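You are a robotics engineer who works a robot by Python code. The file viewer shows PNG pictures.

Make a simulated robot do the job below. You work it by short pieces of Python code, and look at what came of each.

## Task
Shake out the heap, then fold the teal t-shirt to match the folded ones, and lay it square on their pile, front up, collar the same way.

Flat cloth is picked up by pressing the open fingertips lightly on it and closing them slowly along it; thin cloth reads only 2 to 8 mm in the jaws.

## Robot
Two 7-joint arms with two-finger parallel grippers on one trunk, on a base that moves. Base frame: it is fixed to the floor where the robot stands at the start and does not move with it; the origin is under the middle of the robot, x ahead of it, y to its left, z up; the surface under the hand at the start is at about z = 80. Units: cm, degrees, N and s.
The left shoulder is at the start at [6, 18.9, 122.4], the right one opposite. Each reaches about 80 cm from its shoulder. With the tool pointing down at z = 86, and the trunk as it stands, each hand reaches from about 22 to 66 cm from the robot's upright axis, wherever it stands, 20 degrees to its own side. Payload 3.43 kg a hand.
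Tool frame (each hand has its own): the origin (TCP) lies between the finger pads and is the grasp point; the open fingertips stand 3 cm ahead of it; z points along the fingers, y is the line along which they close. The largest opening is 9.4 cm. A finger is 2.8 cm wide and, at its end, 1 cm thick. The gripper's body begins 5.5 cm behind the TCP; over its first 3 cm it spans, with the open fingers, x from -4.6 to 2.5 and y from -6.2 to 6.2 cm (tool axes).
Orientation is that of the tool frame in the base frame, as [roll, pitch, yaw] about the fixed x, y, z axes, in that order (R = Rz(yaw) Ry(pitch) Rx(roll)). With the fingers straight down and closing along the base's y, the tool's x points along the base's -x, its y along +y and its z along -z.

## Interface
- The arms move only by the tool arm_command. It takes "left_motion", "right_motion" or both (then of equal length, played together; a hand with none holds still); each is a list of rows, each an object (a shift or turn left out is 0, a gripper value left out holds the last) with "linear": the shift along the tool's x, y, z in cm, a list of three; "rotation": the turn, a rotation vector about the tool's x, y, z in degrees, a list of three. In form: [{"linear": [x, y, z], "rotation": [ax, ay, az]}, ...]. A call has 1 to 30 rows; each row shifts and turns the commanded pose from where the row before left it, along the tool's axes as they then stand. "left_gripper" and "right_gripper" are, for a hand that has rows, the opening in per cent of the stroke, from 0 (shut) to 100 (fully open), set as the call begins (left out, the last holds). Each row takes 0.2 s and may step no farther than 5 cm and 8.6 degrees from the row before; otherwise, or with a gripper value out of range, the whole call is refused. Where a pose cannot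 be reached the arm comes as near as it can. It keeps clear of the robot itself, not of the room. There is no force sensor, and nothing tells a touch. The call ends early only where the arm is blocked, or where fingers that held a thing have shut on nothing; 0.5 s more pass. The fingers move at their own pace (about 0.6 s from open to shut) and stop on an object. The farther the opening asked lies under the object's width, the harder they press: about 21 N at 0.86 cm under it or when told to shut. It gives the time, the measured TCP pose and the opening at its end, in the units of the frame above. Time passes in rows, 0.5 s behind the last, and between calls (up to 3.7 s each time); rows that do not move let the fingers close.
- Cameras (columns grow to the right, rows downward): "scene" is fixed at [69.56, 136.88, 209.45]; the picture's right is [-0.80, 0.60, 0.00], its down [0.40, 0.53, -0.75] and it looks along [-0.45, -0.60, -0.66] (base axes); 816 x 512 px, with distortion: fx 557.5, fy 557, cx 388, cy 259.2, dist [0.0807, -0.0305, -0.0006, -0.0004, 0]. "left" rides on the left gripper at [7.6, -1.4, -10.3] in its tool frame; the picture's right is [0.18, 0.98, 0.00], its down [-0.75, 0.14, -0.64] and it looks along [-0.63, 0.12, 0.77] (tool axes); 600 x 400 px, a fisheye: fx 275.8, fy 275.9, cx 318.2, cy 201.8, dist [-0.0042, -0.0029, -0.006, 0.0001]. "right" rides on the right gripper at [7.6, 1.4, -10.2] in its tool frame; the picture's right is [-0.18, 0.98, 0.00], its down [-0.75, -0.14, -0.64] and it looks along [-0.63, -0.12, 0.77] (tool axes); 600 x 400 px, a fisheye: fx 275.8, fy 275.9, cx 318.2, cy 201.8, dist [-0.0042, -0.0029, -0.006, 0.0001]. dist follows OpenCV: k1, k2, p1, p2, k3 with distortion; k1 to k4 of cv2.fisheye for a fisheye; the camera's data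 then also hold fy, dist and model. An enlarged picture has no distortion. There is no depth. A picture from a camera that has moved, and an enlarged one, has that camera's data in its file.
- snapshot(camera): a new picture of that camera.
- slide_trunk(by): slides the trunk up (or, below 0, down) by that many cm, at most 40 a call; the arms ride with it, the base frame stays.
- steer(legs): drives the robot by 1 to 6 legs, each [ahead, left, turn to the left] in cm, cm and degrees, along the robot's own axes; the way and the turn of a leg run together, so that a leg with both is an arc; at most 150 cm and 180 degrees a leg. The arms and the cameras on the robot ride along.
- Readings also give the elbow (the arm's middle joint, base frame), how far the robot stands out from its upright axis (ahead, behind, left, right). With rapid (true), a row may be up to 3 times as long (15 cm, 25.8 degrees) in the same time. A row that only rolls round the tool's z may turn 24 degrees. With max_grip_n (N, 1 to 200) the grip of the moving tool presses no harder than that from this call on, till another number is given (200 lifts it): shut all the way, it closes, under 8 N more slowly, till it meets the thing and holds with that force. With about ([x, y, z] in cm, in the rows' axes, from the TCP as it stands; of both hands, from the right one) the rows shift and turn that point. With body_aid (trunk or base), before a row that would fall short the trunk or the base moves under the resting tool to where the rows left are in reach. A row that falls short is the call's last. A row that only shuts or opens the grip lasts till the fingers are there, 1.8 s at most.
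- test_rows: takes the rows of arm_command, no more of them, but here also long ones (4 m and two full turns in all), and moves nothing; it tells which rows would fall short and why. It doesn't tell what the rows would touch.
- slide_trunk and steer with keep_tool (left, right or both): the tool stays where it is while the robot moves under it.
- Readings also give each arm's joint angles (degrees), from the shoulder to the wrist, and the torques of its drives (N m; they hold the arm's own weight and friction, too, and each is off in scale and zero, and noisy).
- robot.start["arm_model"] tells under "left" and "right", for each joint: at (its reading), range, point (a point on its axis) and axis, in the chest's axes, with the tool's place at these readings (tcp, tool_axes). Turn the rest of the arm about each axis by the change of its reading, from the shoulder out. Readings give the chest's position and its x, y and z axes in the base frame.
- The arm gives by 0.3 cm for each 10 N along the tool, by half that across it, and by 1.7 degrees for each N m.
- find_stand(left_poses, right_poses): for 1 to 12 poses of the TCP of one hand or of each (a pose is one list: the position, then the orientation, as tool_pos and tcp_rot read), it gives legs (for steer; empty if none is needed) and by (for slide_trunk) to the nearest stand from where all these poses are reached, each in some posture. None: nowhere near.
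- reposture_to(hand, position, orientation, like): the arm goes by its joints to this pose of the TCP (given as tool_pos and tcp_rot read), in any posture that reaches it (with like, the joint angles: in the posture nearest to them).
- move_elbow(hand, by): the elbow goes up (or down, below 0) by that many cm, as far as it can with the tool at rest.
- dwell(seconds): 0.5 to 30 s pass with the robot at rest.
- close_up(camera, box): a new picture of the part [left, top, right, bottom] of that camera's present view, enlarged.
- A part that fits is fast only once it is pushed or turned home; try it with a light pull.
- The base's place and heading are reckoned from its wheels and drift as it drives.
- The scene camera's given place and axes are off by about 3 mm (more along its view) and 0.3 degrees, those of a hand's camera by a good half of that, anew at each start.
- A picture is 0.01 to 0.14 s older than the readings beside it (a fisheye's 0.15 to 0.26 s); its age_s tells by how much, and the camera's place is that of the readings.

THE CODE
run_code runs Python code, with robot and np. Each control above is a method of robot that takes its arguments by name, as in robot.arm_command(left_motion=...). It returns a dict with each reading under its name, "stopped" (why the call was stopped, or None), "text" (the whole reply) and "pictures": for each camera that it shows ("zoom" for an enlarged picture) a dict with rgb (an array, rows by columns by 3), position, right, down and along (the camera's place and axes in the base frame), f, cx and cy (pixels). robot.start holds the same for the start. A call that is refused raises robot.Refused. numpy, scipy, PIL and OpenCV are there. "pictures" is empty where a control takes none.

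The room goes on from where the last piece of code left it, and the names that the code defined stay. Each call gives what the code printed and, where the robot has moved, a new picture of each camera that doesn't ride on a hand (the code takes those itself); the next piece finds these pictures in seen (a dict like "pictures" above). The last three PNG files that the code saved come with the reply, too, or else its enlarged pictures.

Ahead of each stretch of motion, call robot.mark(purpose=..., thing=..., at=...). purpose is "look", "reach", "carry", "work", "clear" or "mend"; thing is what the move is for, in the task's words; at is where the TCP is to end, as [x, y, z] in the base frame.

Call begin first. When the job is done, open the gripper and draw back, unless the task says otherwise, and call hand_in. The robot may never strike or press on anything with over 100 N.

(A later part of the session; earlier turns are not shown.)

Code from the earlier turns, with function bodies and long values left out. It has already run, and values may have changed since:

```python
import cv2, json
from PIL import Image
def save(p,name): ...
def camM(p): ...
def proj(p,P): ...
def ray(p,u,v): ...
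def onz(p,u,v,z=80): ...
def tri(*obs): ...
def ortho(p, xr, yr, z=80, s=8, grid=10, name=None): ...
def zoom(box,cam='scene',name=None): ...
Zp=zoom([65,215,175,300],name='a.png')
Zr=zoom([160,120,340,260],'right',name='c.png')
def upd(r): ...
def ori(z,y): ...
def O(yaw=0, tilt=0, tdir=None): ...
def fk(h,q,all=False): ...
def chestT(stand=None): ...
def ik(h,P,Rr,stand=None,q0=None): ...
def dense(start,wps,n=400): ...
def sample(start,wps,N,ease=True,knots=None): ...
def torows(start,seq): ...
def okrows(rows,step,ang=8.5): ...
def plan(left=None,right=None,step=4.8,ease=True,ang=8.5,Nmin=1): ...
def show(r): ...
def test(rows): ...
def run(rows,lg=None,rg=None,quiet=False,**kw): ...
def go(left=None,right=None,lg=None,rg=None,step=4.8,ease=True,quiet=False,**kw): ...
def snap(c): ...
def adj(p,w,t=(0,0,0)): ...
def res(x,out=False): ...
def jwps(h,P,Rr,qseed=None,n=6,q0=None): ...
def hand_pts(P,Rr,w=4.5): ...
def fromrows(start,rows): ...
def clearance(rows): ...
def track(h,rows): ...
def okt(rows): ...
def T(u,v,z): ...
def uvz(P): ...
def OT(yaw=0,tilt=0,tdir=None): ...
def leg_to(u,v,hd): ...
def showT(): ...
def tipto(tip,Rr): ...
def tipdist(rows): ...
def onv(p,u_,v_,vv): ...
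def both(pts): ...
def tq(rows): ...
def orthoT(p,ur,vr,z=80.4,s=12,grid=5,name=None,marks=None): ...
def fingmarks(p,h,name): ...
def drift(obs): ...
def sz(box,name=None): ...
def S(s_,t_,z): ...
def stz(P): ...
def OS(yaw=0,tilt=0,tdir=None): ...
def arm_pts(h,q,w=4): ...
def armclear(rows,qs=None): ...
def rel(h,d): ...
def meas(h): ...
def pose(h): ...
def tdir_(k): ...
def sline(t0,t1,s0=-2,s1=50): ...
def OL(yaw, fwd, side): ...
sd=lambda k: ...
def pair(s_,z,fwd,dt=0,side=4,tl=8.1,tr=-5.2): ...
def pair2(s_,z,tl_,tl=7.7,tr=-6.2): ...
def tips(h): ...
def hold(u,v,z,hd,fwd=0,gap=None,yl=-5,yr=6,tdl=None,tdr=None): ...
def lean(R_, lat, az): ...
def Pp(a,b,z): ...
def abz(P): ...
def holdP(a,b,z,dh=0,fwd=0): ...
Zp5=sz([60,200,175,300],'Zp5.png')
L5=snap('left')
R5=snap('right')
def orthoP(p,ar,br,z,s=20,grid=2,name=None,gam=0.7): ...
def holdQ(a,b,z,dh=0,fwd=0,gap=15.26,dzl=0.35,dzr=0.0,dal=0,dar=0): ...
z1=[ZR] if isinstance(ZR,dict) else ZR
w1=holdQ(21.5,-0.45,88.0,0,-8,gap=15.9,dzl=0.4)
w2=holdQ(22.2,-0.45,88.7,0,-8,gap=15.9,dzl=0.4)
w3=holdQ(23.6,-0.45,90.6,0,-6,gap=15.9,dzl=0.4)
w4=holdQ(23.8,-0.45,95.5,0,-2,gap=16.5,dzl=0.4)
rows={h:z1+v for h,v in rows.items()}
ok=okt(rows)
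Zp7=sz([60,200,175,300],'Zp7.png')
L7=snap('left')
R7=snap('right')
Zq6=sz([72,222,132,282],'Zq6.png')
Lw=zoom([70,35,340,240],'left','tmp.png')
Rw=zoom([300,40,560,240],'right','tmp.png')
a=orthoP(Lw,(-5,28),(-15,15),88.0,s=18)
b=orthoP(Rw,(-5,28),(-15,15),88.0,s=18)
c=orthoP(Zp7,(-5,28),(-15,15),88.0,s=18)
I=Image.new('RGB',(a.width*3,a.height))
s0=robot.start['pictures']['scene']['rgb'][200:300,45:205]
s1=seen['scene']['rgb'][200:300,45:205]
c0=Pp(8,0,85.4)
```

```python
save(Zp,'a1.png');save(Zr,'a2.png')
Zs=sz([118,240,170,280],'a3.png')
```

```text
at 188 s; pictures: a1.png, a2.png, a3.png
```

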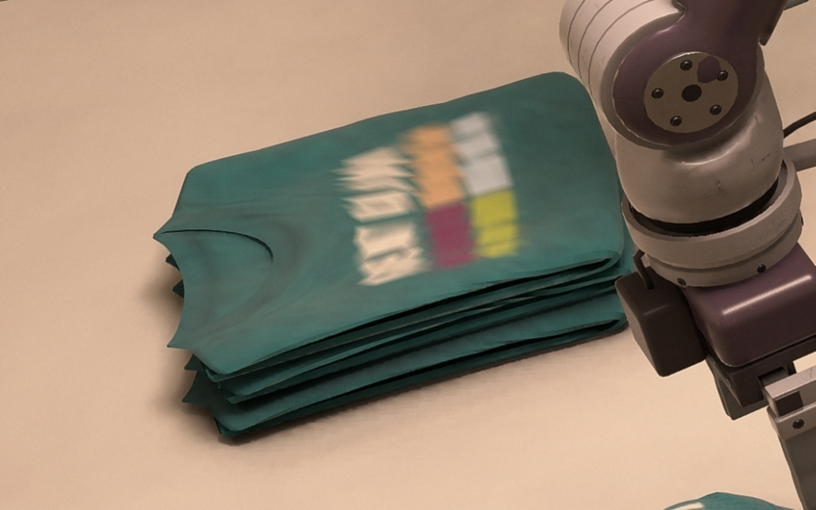

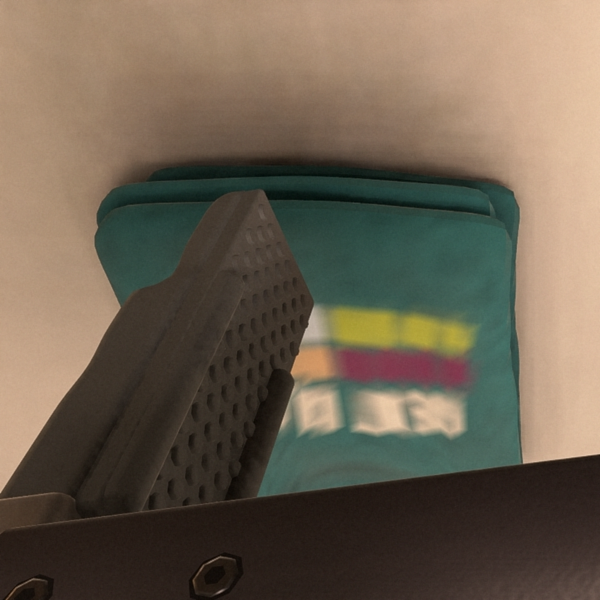

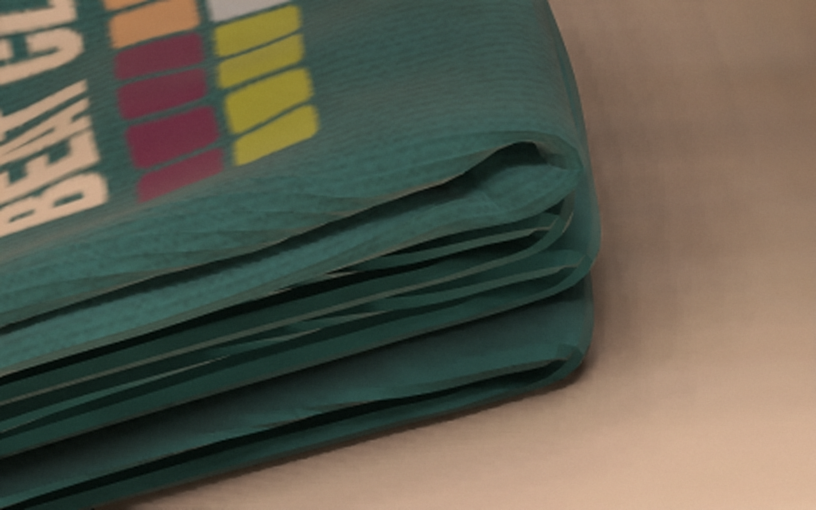

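```python
from scipy.ndimage import gaussian_filter as gf
def og(p,z,s=10):
    im=np.array(orthoP(p,(0,25),(-11,11),z,s=s,grid=0,gam=1.0)).astype(float)
    g=np.log(im+8); g=g-gf(g,(6,6,0)); return gf(g,(0.8,0.8,0))
zs=np.arange(86,91,0.1); sc=[];en=[]
for z in zs:
    a=og(Lw,z);b=og(Rw,z)
    n=gf((a*b).sum(2),7);d=np.sqrt(gf((a*a).sum(2),7)*gf((b*b).sum(2),7))+1e-6
    sc.append(n/d)
sc=np.array(sc);zb=zs[sc.argmax(0)];q=sc.max(0)
print('b:   ',np.arange(7,-8,-2))
for aa in range(18,3,-1):
    i=int((25-aa)*10)
    print(aa,[('%.1f'%zb[i,int((11-bb)*10)] if q[i,int((11-bb)*10)]>0.75 else '  - ') for bb in range(7,-8,-2)])
Rs=zoom([310,45,560,150],'right','a4.png')
Ls=zoom([75,45,335,130],'left','a5.png')
```

```text
b:    [ 7  5  3  1 -1 -3 -5 -7]
18 ['  - ', '  - ', '  - ', '  - ', '  - ', '  - ', '  - ', '  - ']
17 ['  - ', '  - ', '  - ', '  - ', '  - ', '  - ', '  - ', '  - ']
16 ['  - ', '  - ', '  - ', '  - ', '  - ', '  - ', '  - ', '  - ']
15 ['  - ', '  - ', '  - ', '  - ', '  - ', '  - ', '  - ', '  - ']
14 ['  - ', '  - ', '  - ', '  - ', '  - ', '  - ', '  - ', '  - ']
13 ['  - ', '  - ', '  - ', '  - ', '  - ', '  - ', '  - ', '  - ']
12 ['  - ', '  - ', '  - ', '  - ', '  - ', '  - ', '  - ', '  - ']
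11 ['  - ', '  - ', '  - ', '  - ', '  - ', '  - ', '  - ', '  - ']
10 ['  - ', '  - ', '  - ', '  - ', '  - ', '  - ', '  - ', '  - ']
9 ['  - ', '  - ', '  - ', '  - ', '  - ', '  - ', '  - ', '  - ']
8 ['  - ', '  - ', '  - ', '  - ', '  - ', '  - ', '  - ', '  - ']
7 ['  - ', '  - ', '  - ', '  - ', '  - ', '  - ', '  - ', '  - ']
6 ['  - ', '  - ', '  - ', '  - ', '  - ', '  - ', '86.5', '  - ']
5 ['  - ', '  - ', '  - ', '  - ', '  - ', '  - ', '  - ', '  - ']
4 ['  - ', '  - ', '  - ', '  - ', '  - ', '86.6', '  - ', '  - ']
at 188 s; pictures: a4.png, a5.png
```

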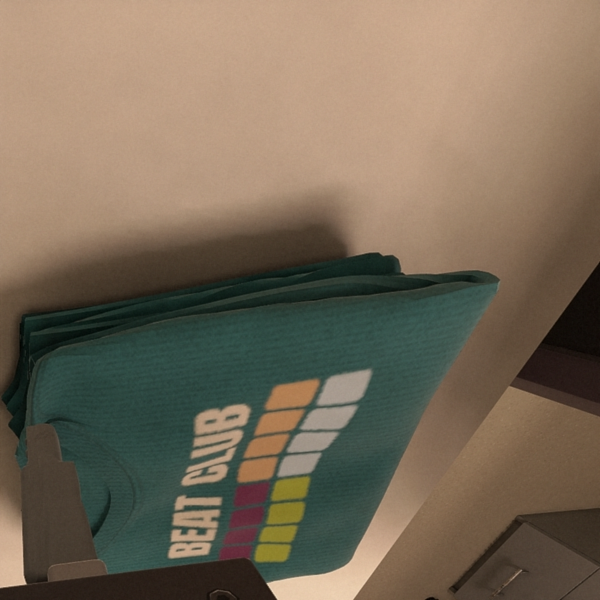

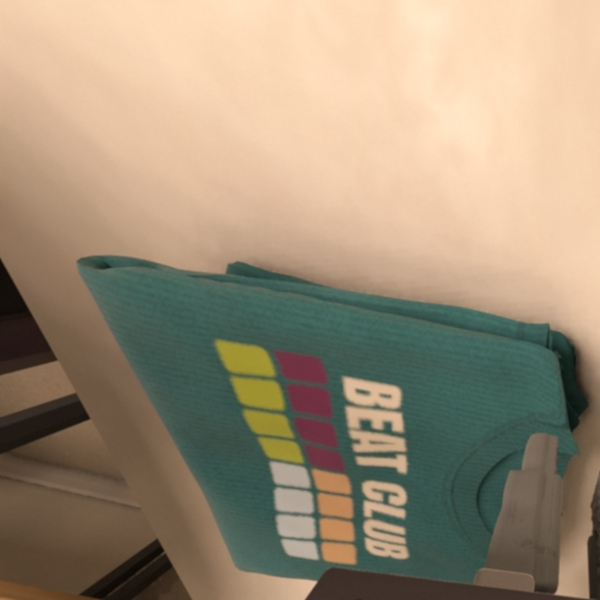

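```python
for n,ob in [('lower mid',((Ls,268,462),(Rs,308,477),(Zq6,679,155))),('upper mid',((Ls,344,471),(Rs,238,483),(Zq6,557,184))),('neck',((Ls,444,495),(Rs,137,495),(Zq6,385,237))),('LL',((Ls,214,340),(Rs,288,559),(Zq6,694,246))),('LR',((Ls,285,554),(Rs,372,370),(Zq6,649,29))),('UL',((Ls,323,357),(Zq6,574,289))),('UR',((Ls,357,565),(Rs,276,385),(Zq6,528,63)))]:
    X,e=tri(*ob); print(n,abz(X),e)
```

```text
lower mid [ 5.4   0.4  88.37] [0.47, 0.53, 0.27]
upper mid [ 9.88  0.2  88.17] [0.28, 0.38, 0.11]
neck [16.35 -0.18 87.98] [0.45, 0.37, 0.22]
LL [ 5.4   7.49 88.94] [0.35, 0.33, 0.07]
LR [ 5.16 -6.7  89.64] [0.38, 0.48, 0.18]
UL [ 9.96  7.37 88.36] [0.02, 0.02]
UR [ 9.94 -6.88 89.51] [0.28, 0.34, 0.24]
at 188 s; pictures: none, as the robot has not moved
```

```python
wa=holdQ(11.0,-0.1,94.0,0,-1,gap=14.8,dzl=0.4)
wb=holdQ(6.8,-0.1,91.0,0,0,gap=14.4,dzl=0.4)
wc=holdQ(6.8,-0.1,89.6,0,0,gap=14.4,dzl=0.4)
rowsA=plan(left=[wa[0],wb[0],wc[0]],right=[wa[1],wb[1],wc[1]],step=3.5)
print(len(rowsA['left']),okt(rowsA),armclear(rowsA))
wd=holdQ(6.8,-0.1,87.4,0,0,gap=14.4,dzl=0.4)
rowsB=plan(left=[wa[0],wb[0],wd[0]],right=[wa[1],wb[1],wd[1]],step=3.0)
print(len(rowsB['left']),okt(rowsB),armclear(rowsB))
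print([np.round(x['linear'],1).tolist() for x in rowsB['left']])
```

```text
7 rows: every row is in reach
end q {'left': array([-2.180e+01,  3.170e+01,  3.540e+01,  1.015e+02, -1.000e-01,
        1.120e+01, -6.710e+01]), 'right': array([-1.970e+01,  3.380e+01,  3.290e+01,  1.034e+02, -1.000e-01,
        9.800e+00, -7.110e+01])}
7 True [5.2 4.8 4.3 3.9 3.6 3.4 3.4]
10 rows: every row is in reach
end q {'left': array([-21.8,  35.5,  36.4,  99.2,  -0.2,   9. , -67. ]), 'right': array([-1.97e+01,  3.75e+01,  3.39e+01,  1.01e+02, -1.00e-01,  7.60e+00,
       -7.11e+01])}
10 True [5.3 4.9 4.6 4.3 4.  3.8 3.5 3.4 3.4 3.4]
[[-0.0, -1.2, 0.1], [-0.1, -2.4, 0.2], [-0.1, -2.5, 0.3], [-0.1, -2.4, 0.4], [-0.1, -2.3, 0.5], [-0.1, -2.2, 0.6], [-0.1, -2.6, 1.3], [-0.1, -1.2, 1.8], [0.0, 0.0, 2.2], [0.0, 0.0, 1.3]]
at 188 s; pictures: scene
```

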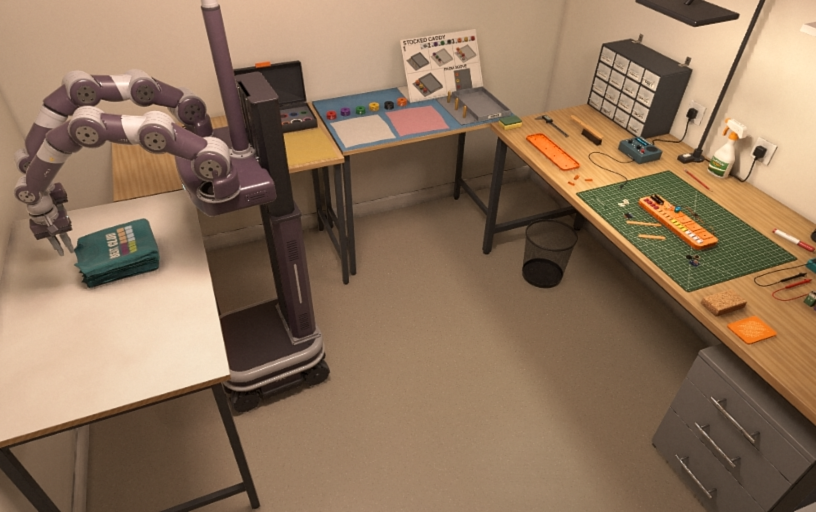

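```python
wa=holdQ(11.0,-0.1,94.6,0,-1,gap=14.8,dzl=0.4)
wb=holdQ(6.8,-0.1,92.2,0,0,gap=14.4,dzl=0.4)
wd=holdQ(6.8,-0.1,87.4,0,0,gap=14.4,dzl=0.3)
rows=plan(left=[wa[0],wb[0],wd[0]],right=[wa[1],wb[1],wd[1]],step=3.0)
assert okt(rows)
robot.mark(purpose='work',thing='teal t-shirt, pat flat',at=[float(x) for x in wd[0][0]])
r=run(rows,lg=60,rg=60)
print(abz(tips('left')),abz(tips('right')))
Zp8=sz([60,200,175,300],'Zp8.png')
L8=snap('left'); R8=snap('right')
save(L8,'L8.png'); save(R8,'R8.png')
```

```text
11 rows: every row is in reach
t 191.2 stopped None
  left [51.66, -27.56, 90.64] [179.8, -0.4, 79.4] grip 5.62 q [-22.1, 34.9, 38.9, 97.3, -2.8, 8.9, -64.1]
  right [49.08, -41.71, 90.36] [-179.9, 0.2, -100.6] grip 5.67 q [-19.7, 38.7, 33.0, 101.4, 0.8, 6.6, -72.1]
[ 6.78  7.11 87.64] [ 6.86 -7.29 87.36]
at 191 s; pictures: scene, Zp8.png, L8.png, R8.png
```

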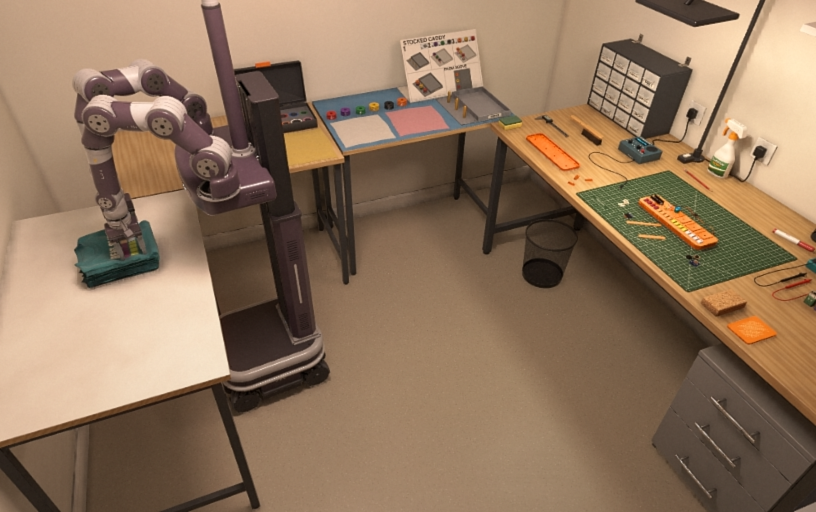

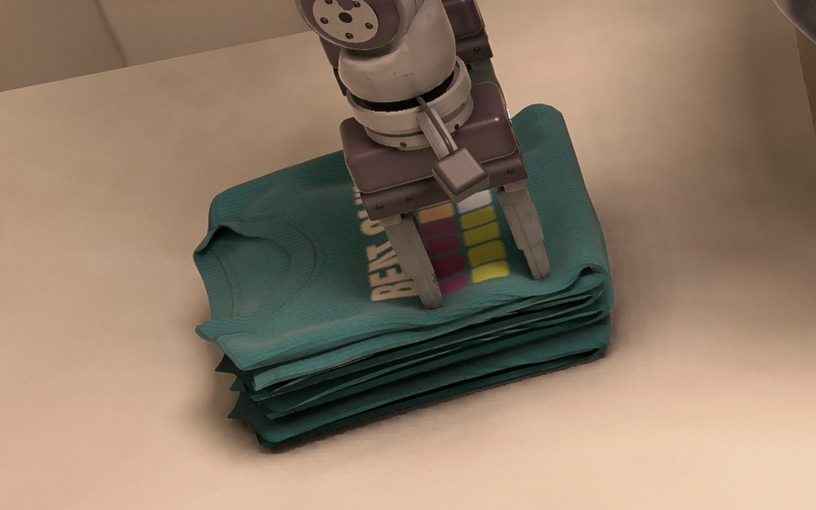

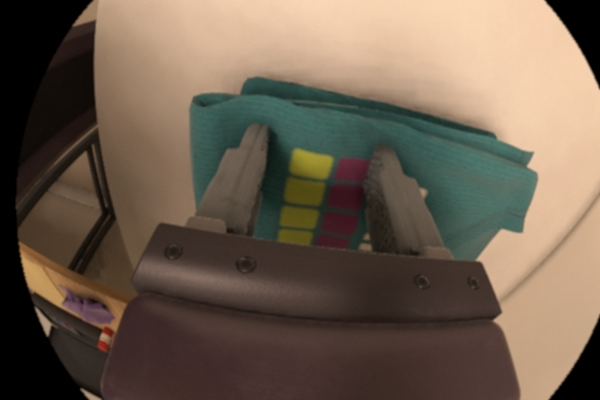

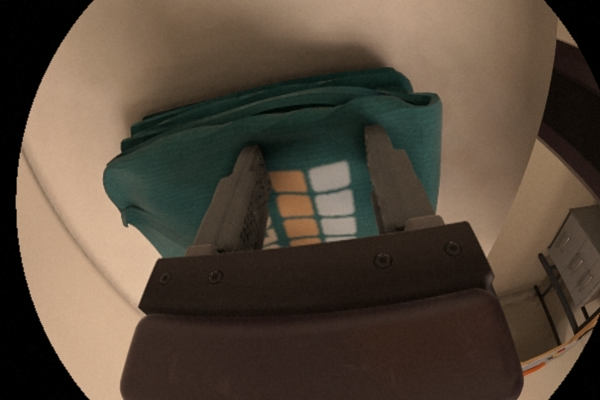

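```python
we=holdQ(6.8,-0.1,92.5,0,0,gap=14.4,dzl=0.3)
wf=holdQ(6.5,-0.1,106,0,0,gap=32,dzl=0.3)
rows=plan(left=[we[0],wf[0]],right=[we[1],wf[1]],step=3.5)
ok=okt(rows);print(ok,armclear(rows))
print([np.round(x['linear'],1).tolist() for x in rows['left']])
if ok:
    robot.mark(purpose='clear',thing='teal t-shirt',at=[float(x) for x in wf[0][0]])
    r=run(rows)
    Zp9=sz([60,200,175,300],'Zp9.png')
    L9=snap('left'); R9=snap('right')
    save(L9,'L9.png'); save(R9,'R9.png')
```

```text
8 rows: every row is in reach
end q {'left': array([ -6.5,   5.3,  27.3, 114.5,  -0. ,  32.9, -82.5]), 'right': array([ -4.3,   9.8,  21.3, 117.4,   0. ,  31.5, -86.7])}
True [ 3.4  3.3  3.8  5.8  9.  13.5 18.3 21. ]
[[0.0, 0.0, -1.5], [0.0, 0.0, -2.9], [0.2, 0.0, -2.9], [1.0, -0.0, -2.8], [1.6, -0.1, -2.7], [2.2, -0.1, -2.6], [2.4, -0.1, -2.2], [1.3, -0.1, -1.0]]
t 193.3 stopped None
  left [53.16, -18.77, 109.26] [179.9, 0.1, 79.4] grip 5.62 q [-6.2, 3.2, 28.9, 113.5, 0.2, 34.2, -82.9]
  right [47.01, -50.21, 108.95] [-179.9, -0.2, -101.1] grip 5.69 q [-4.6, 7.4, 23.3, 116.6, -0.4, 32.5, -85.5]
at 193 s; pictures: scene, Zp9.png, L9.png, R9.png
```

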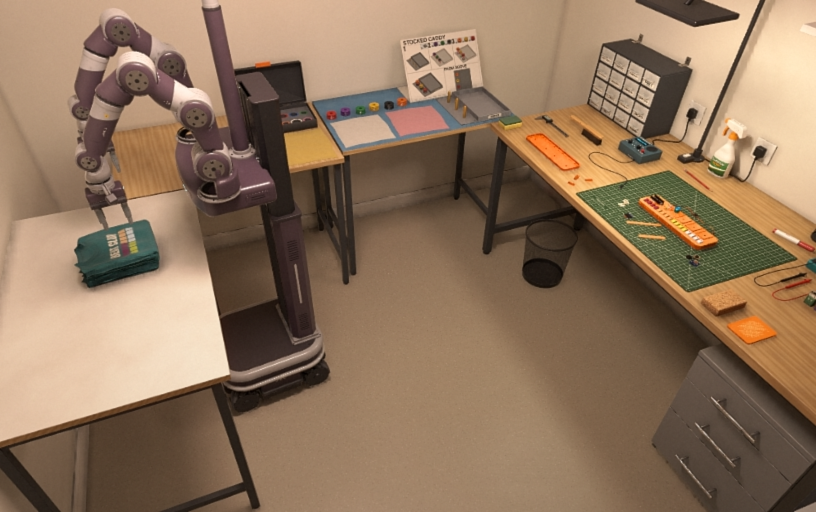

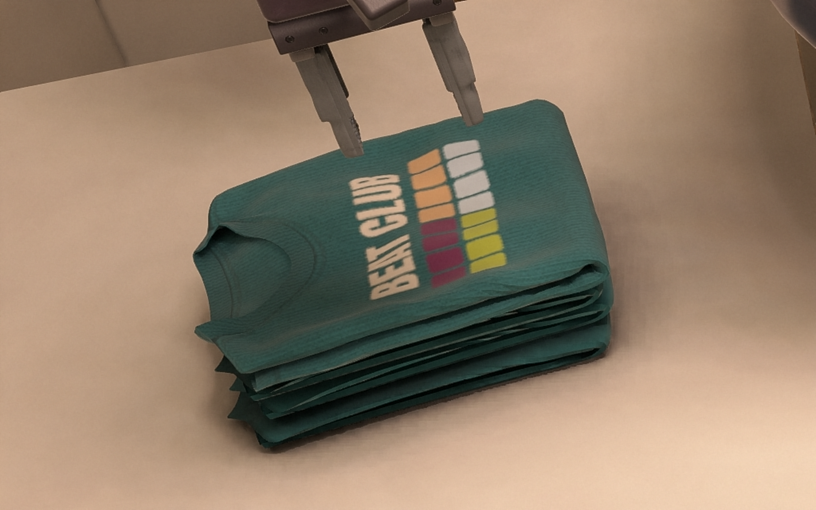

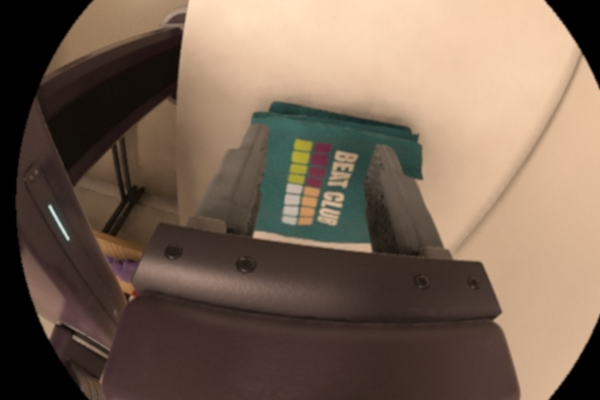

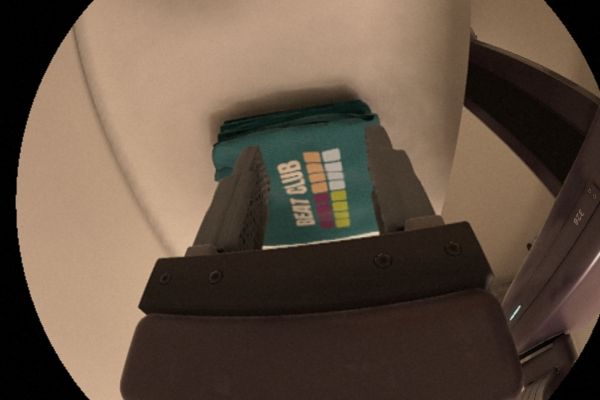

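```python
Lf=zoom([240,90,440,260],'left','Lf.png');Rf=zoom([200,85,400,255],'right','Rf.png')
for n,ob in [('printLL',((Zp9,505,263),(L9,295,139))),('printLR',((Zp9,478,140),(R9,339,149))),('textTL',((Zp9,370,300),(L9,358,155))),('textTR',((Zp9,350,181),(R9,278,165))),
 ('Lsh',((Zp9,242,375),(L9,420,147))),('Lcol',((Zp9,193,330),(L9,422,178))),('Rsh',((Zp9,212,197),(R9,215,150))),('foldL',((Zp9,607,272),(L9,253,114))),('foldR',((Zp9,553,104),(R9,378,118)))]:
    X,e=tri(*ob); print(n,abz(X),e)
Zfin=sz([65,210,170,295],'Zfin.png')
print(abz(tips('left')),abz(tips('right')))
```

```text
printLL [ 5.24  7.68 88.68] [0.04, 0.04]
printLR [ 5.29 -6.71 88.77] [0.33, 0.33]
textTL [13.72  6.56 87.96] [0.08, 0.08]
textTR [13.55 -5.92 88.82] [0.23, 0.23]
Lsh [22.03  9.39 87.2 ] [0.19, 0.19]
Lcol [24.04  5.03 88.27] [0.02, 0.02]
Rsh [21.97 -9.57 87.88] [0.05, 0.05]
foldL [-0.53  9.61 87.15] [0.02, 0.02]
foldR [-2.000e-02 -9.780e+00  8.795e+01] [0.25, 0.25]
[  6.63  15.99 106.26] [  6.4  -16.04 105.95]
at 193 s; pictures: Lf.png, Rf.png, Zfin.png
```

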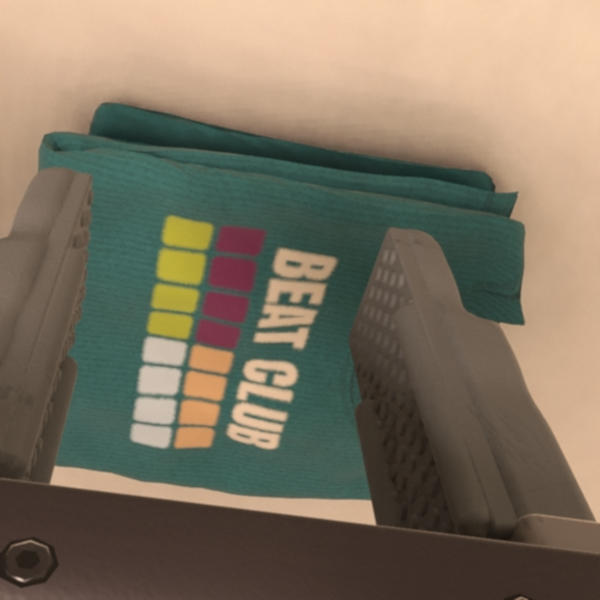

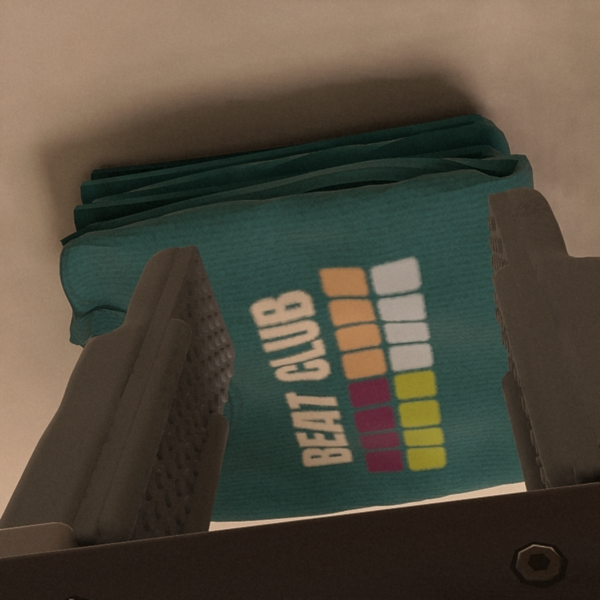

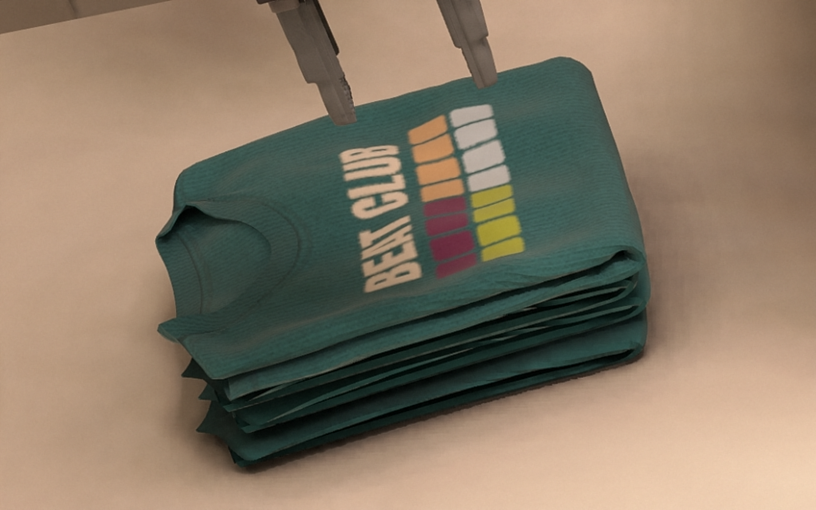

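Request:
hand_in()

```text
Handed in.
```

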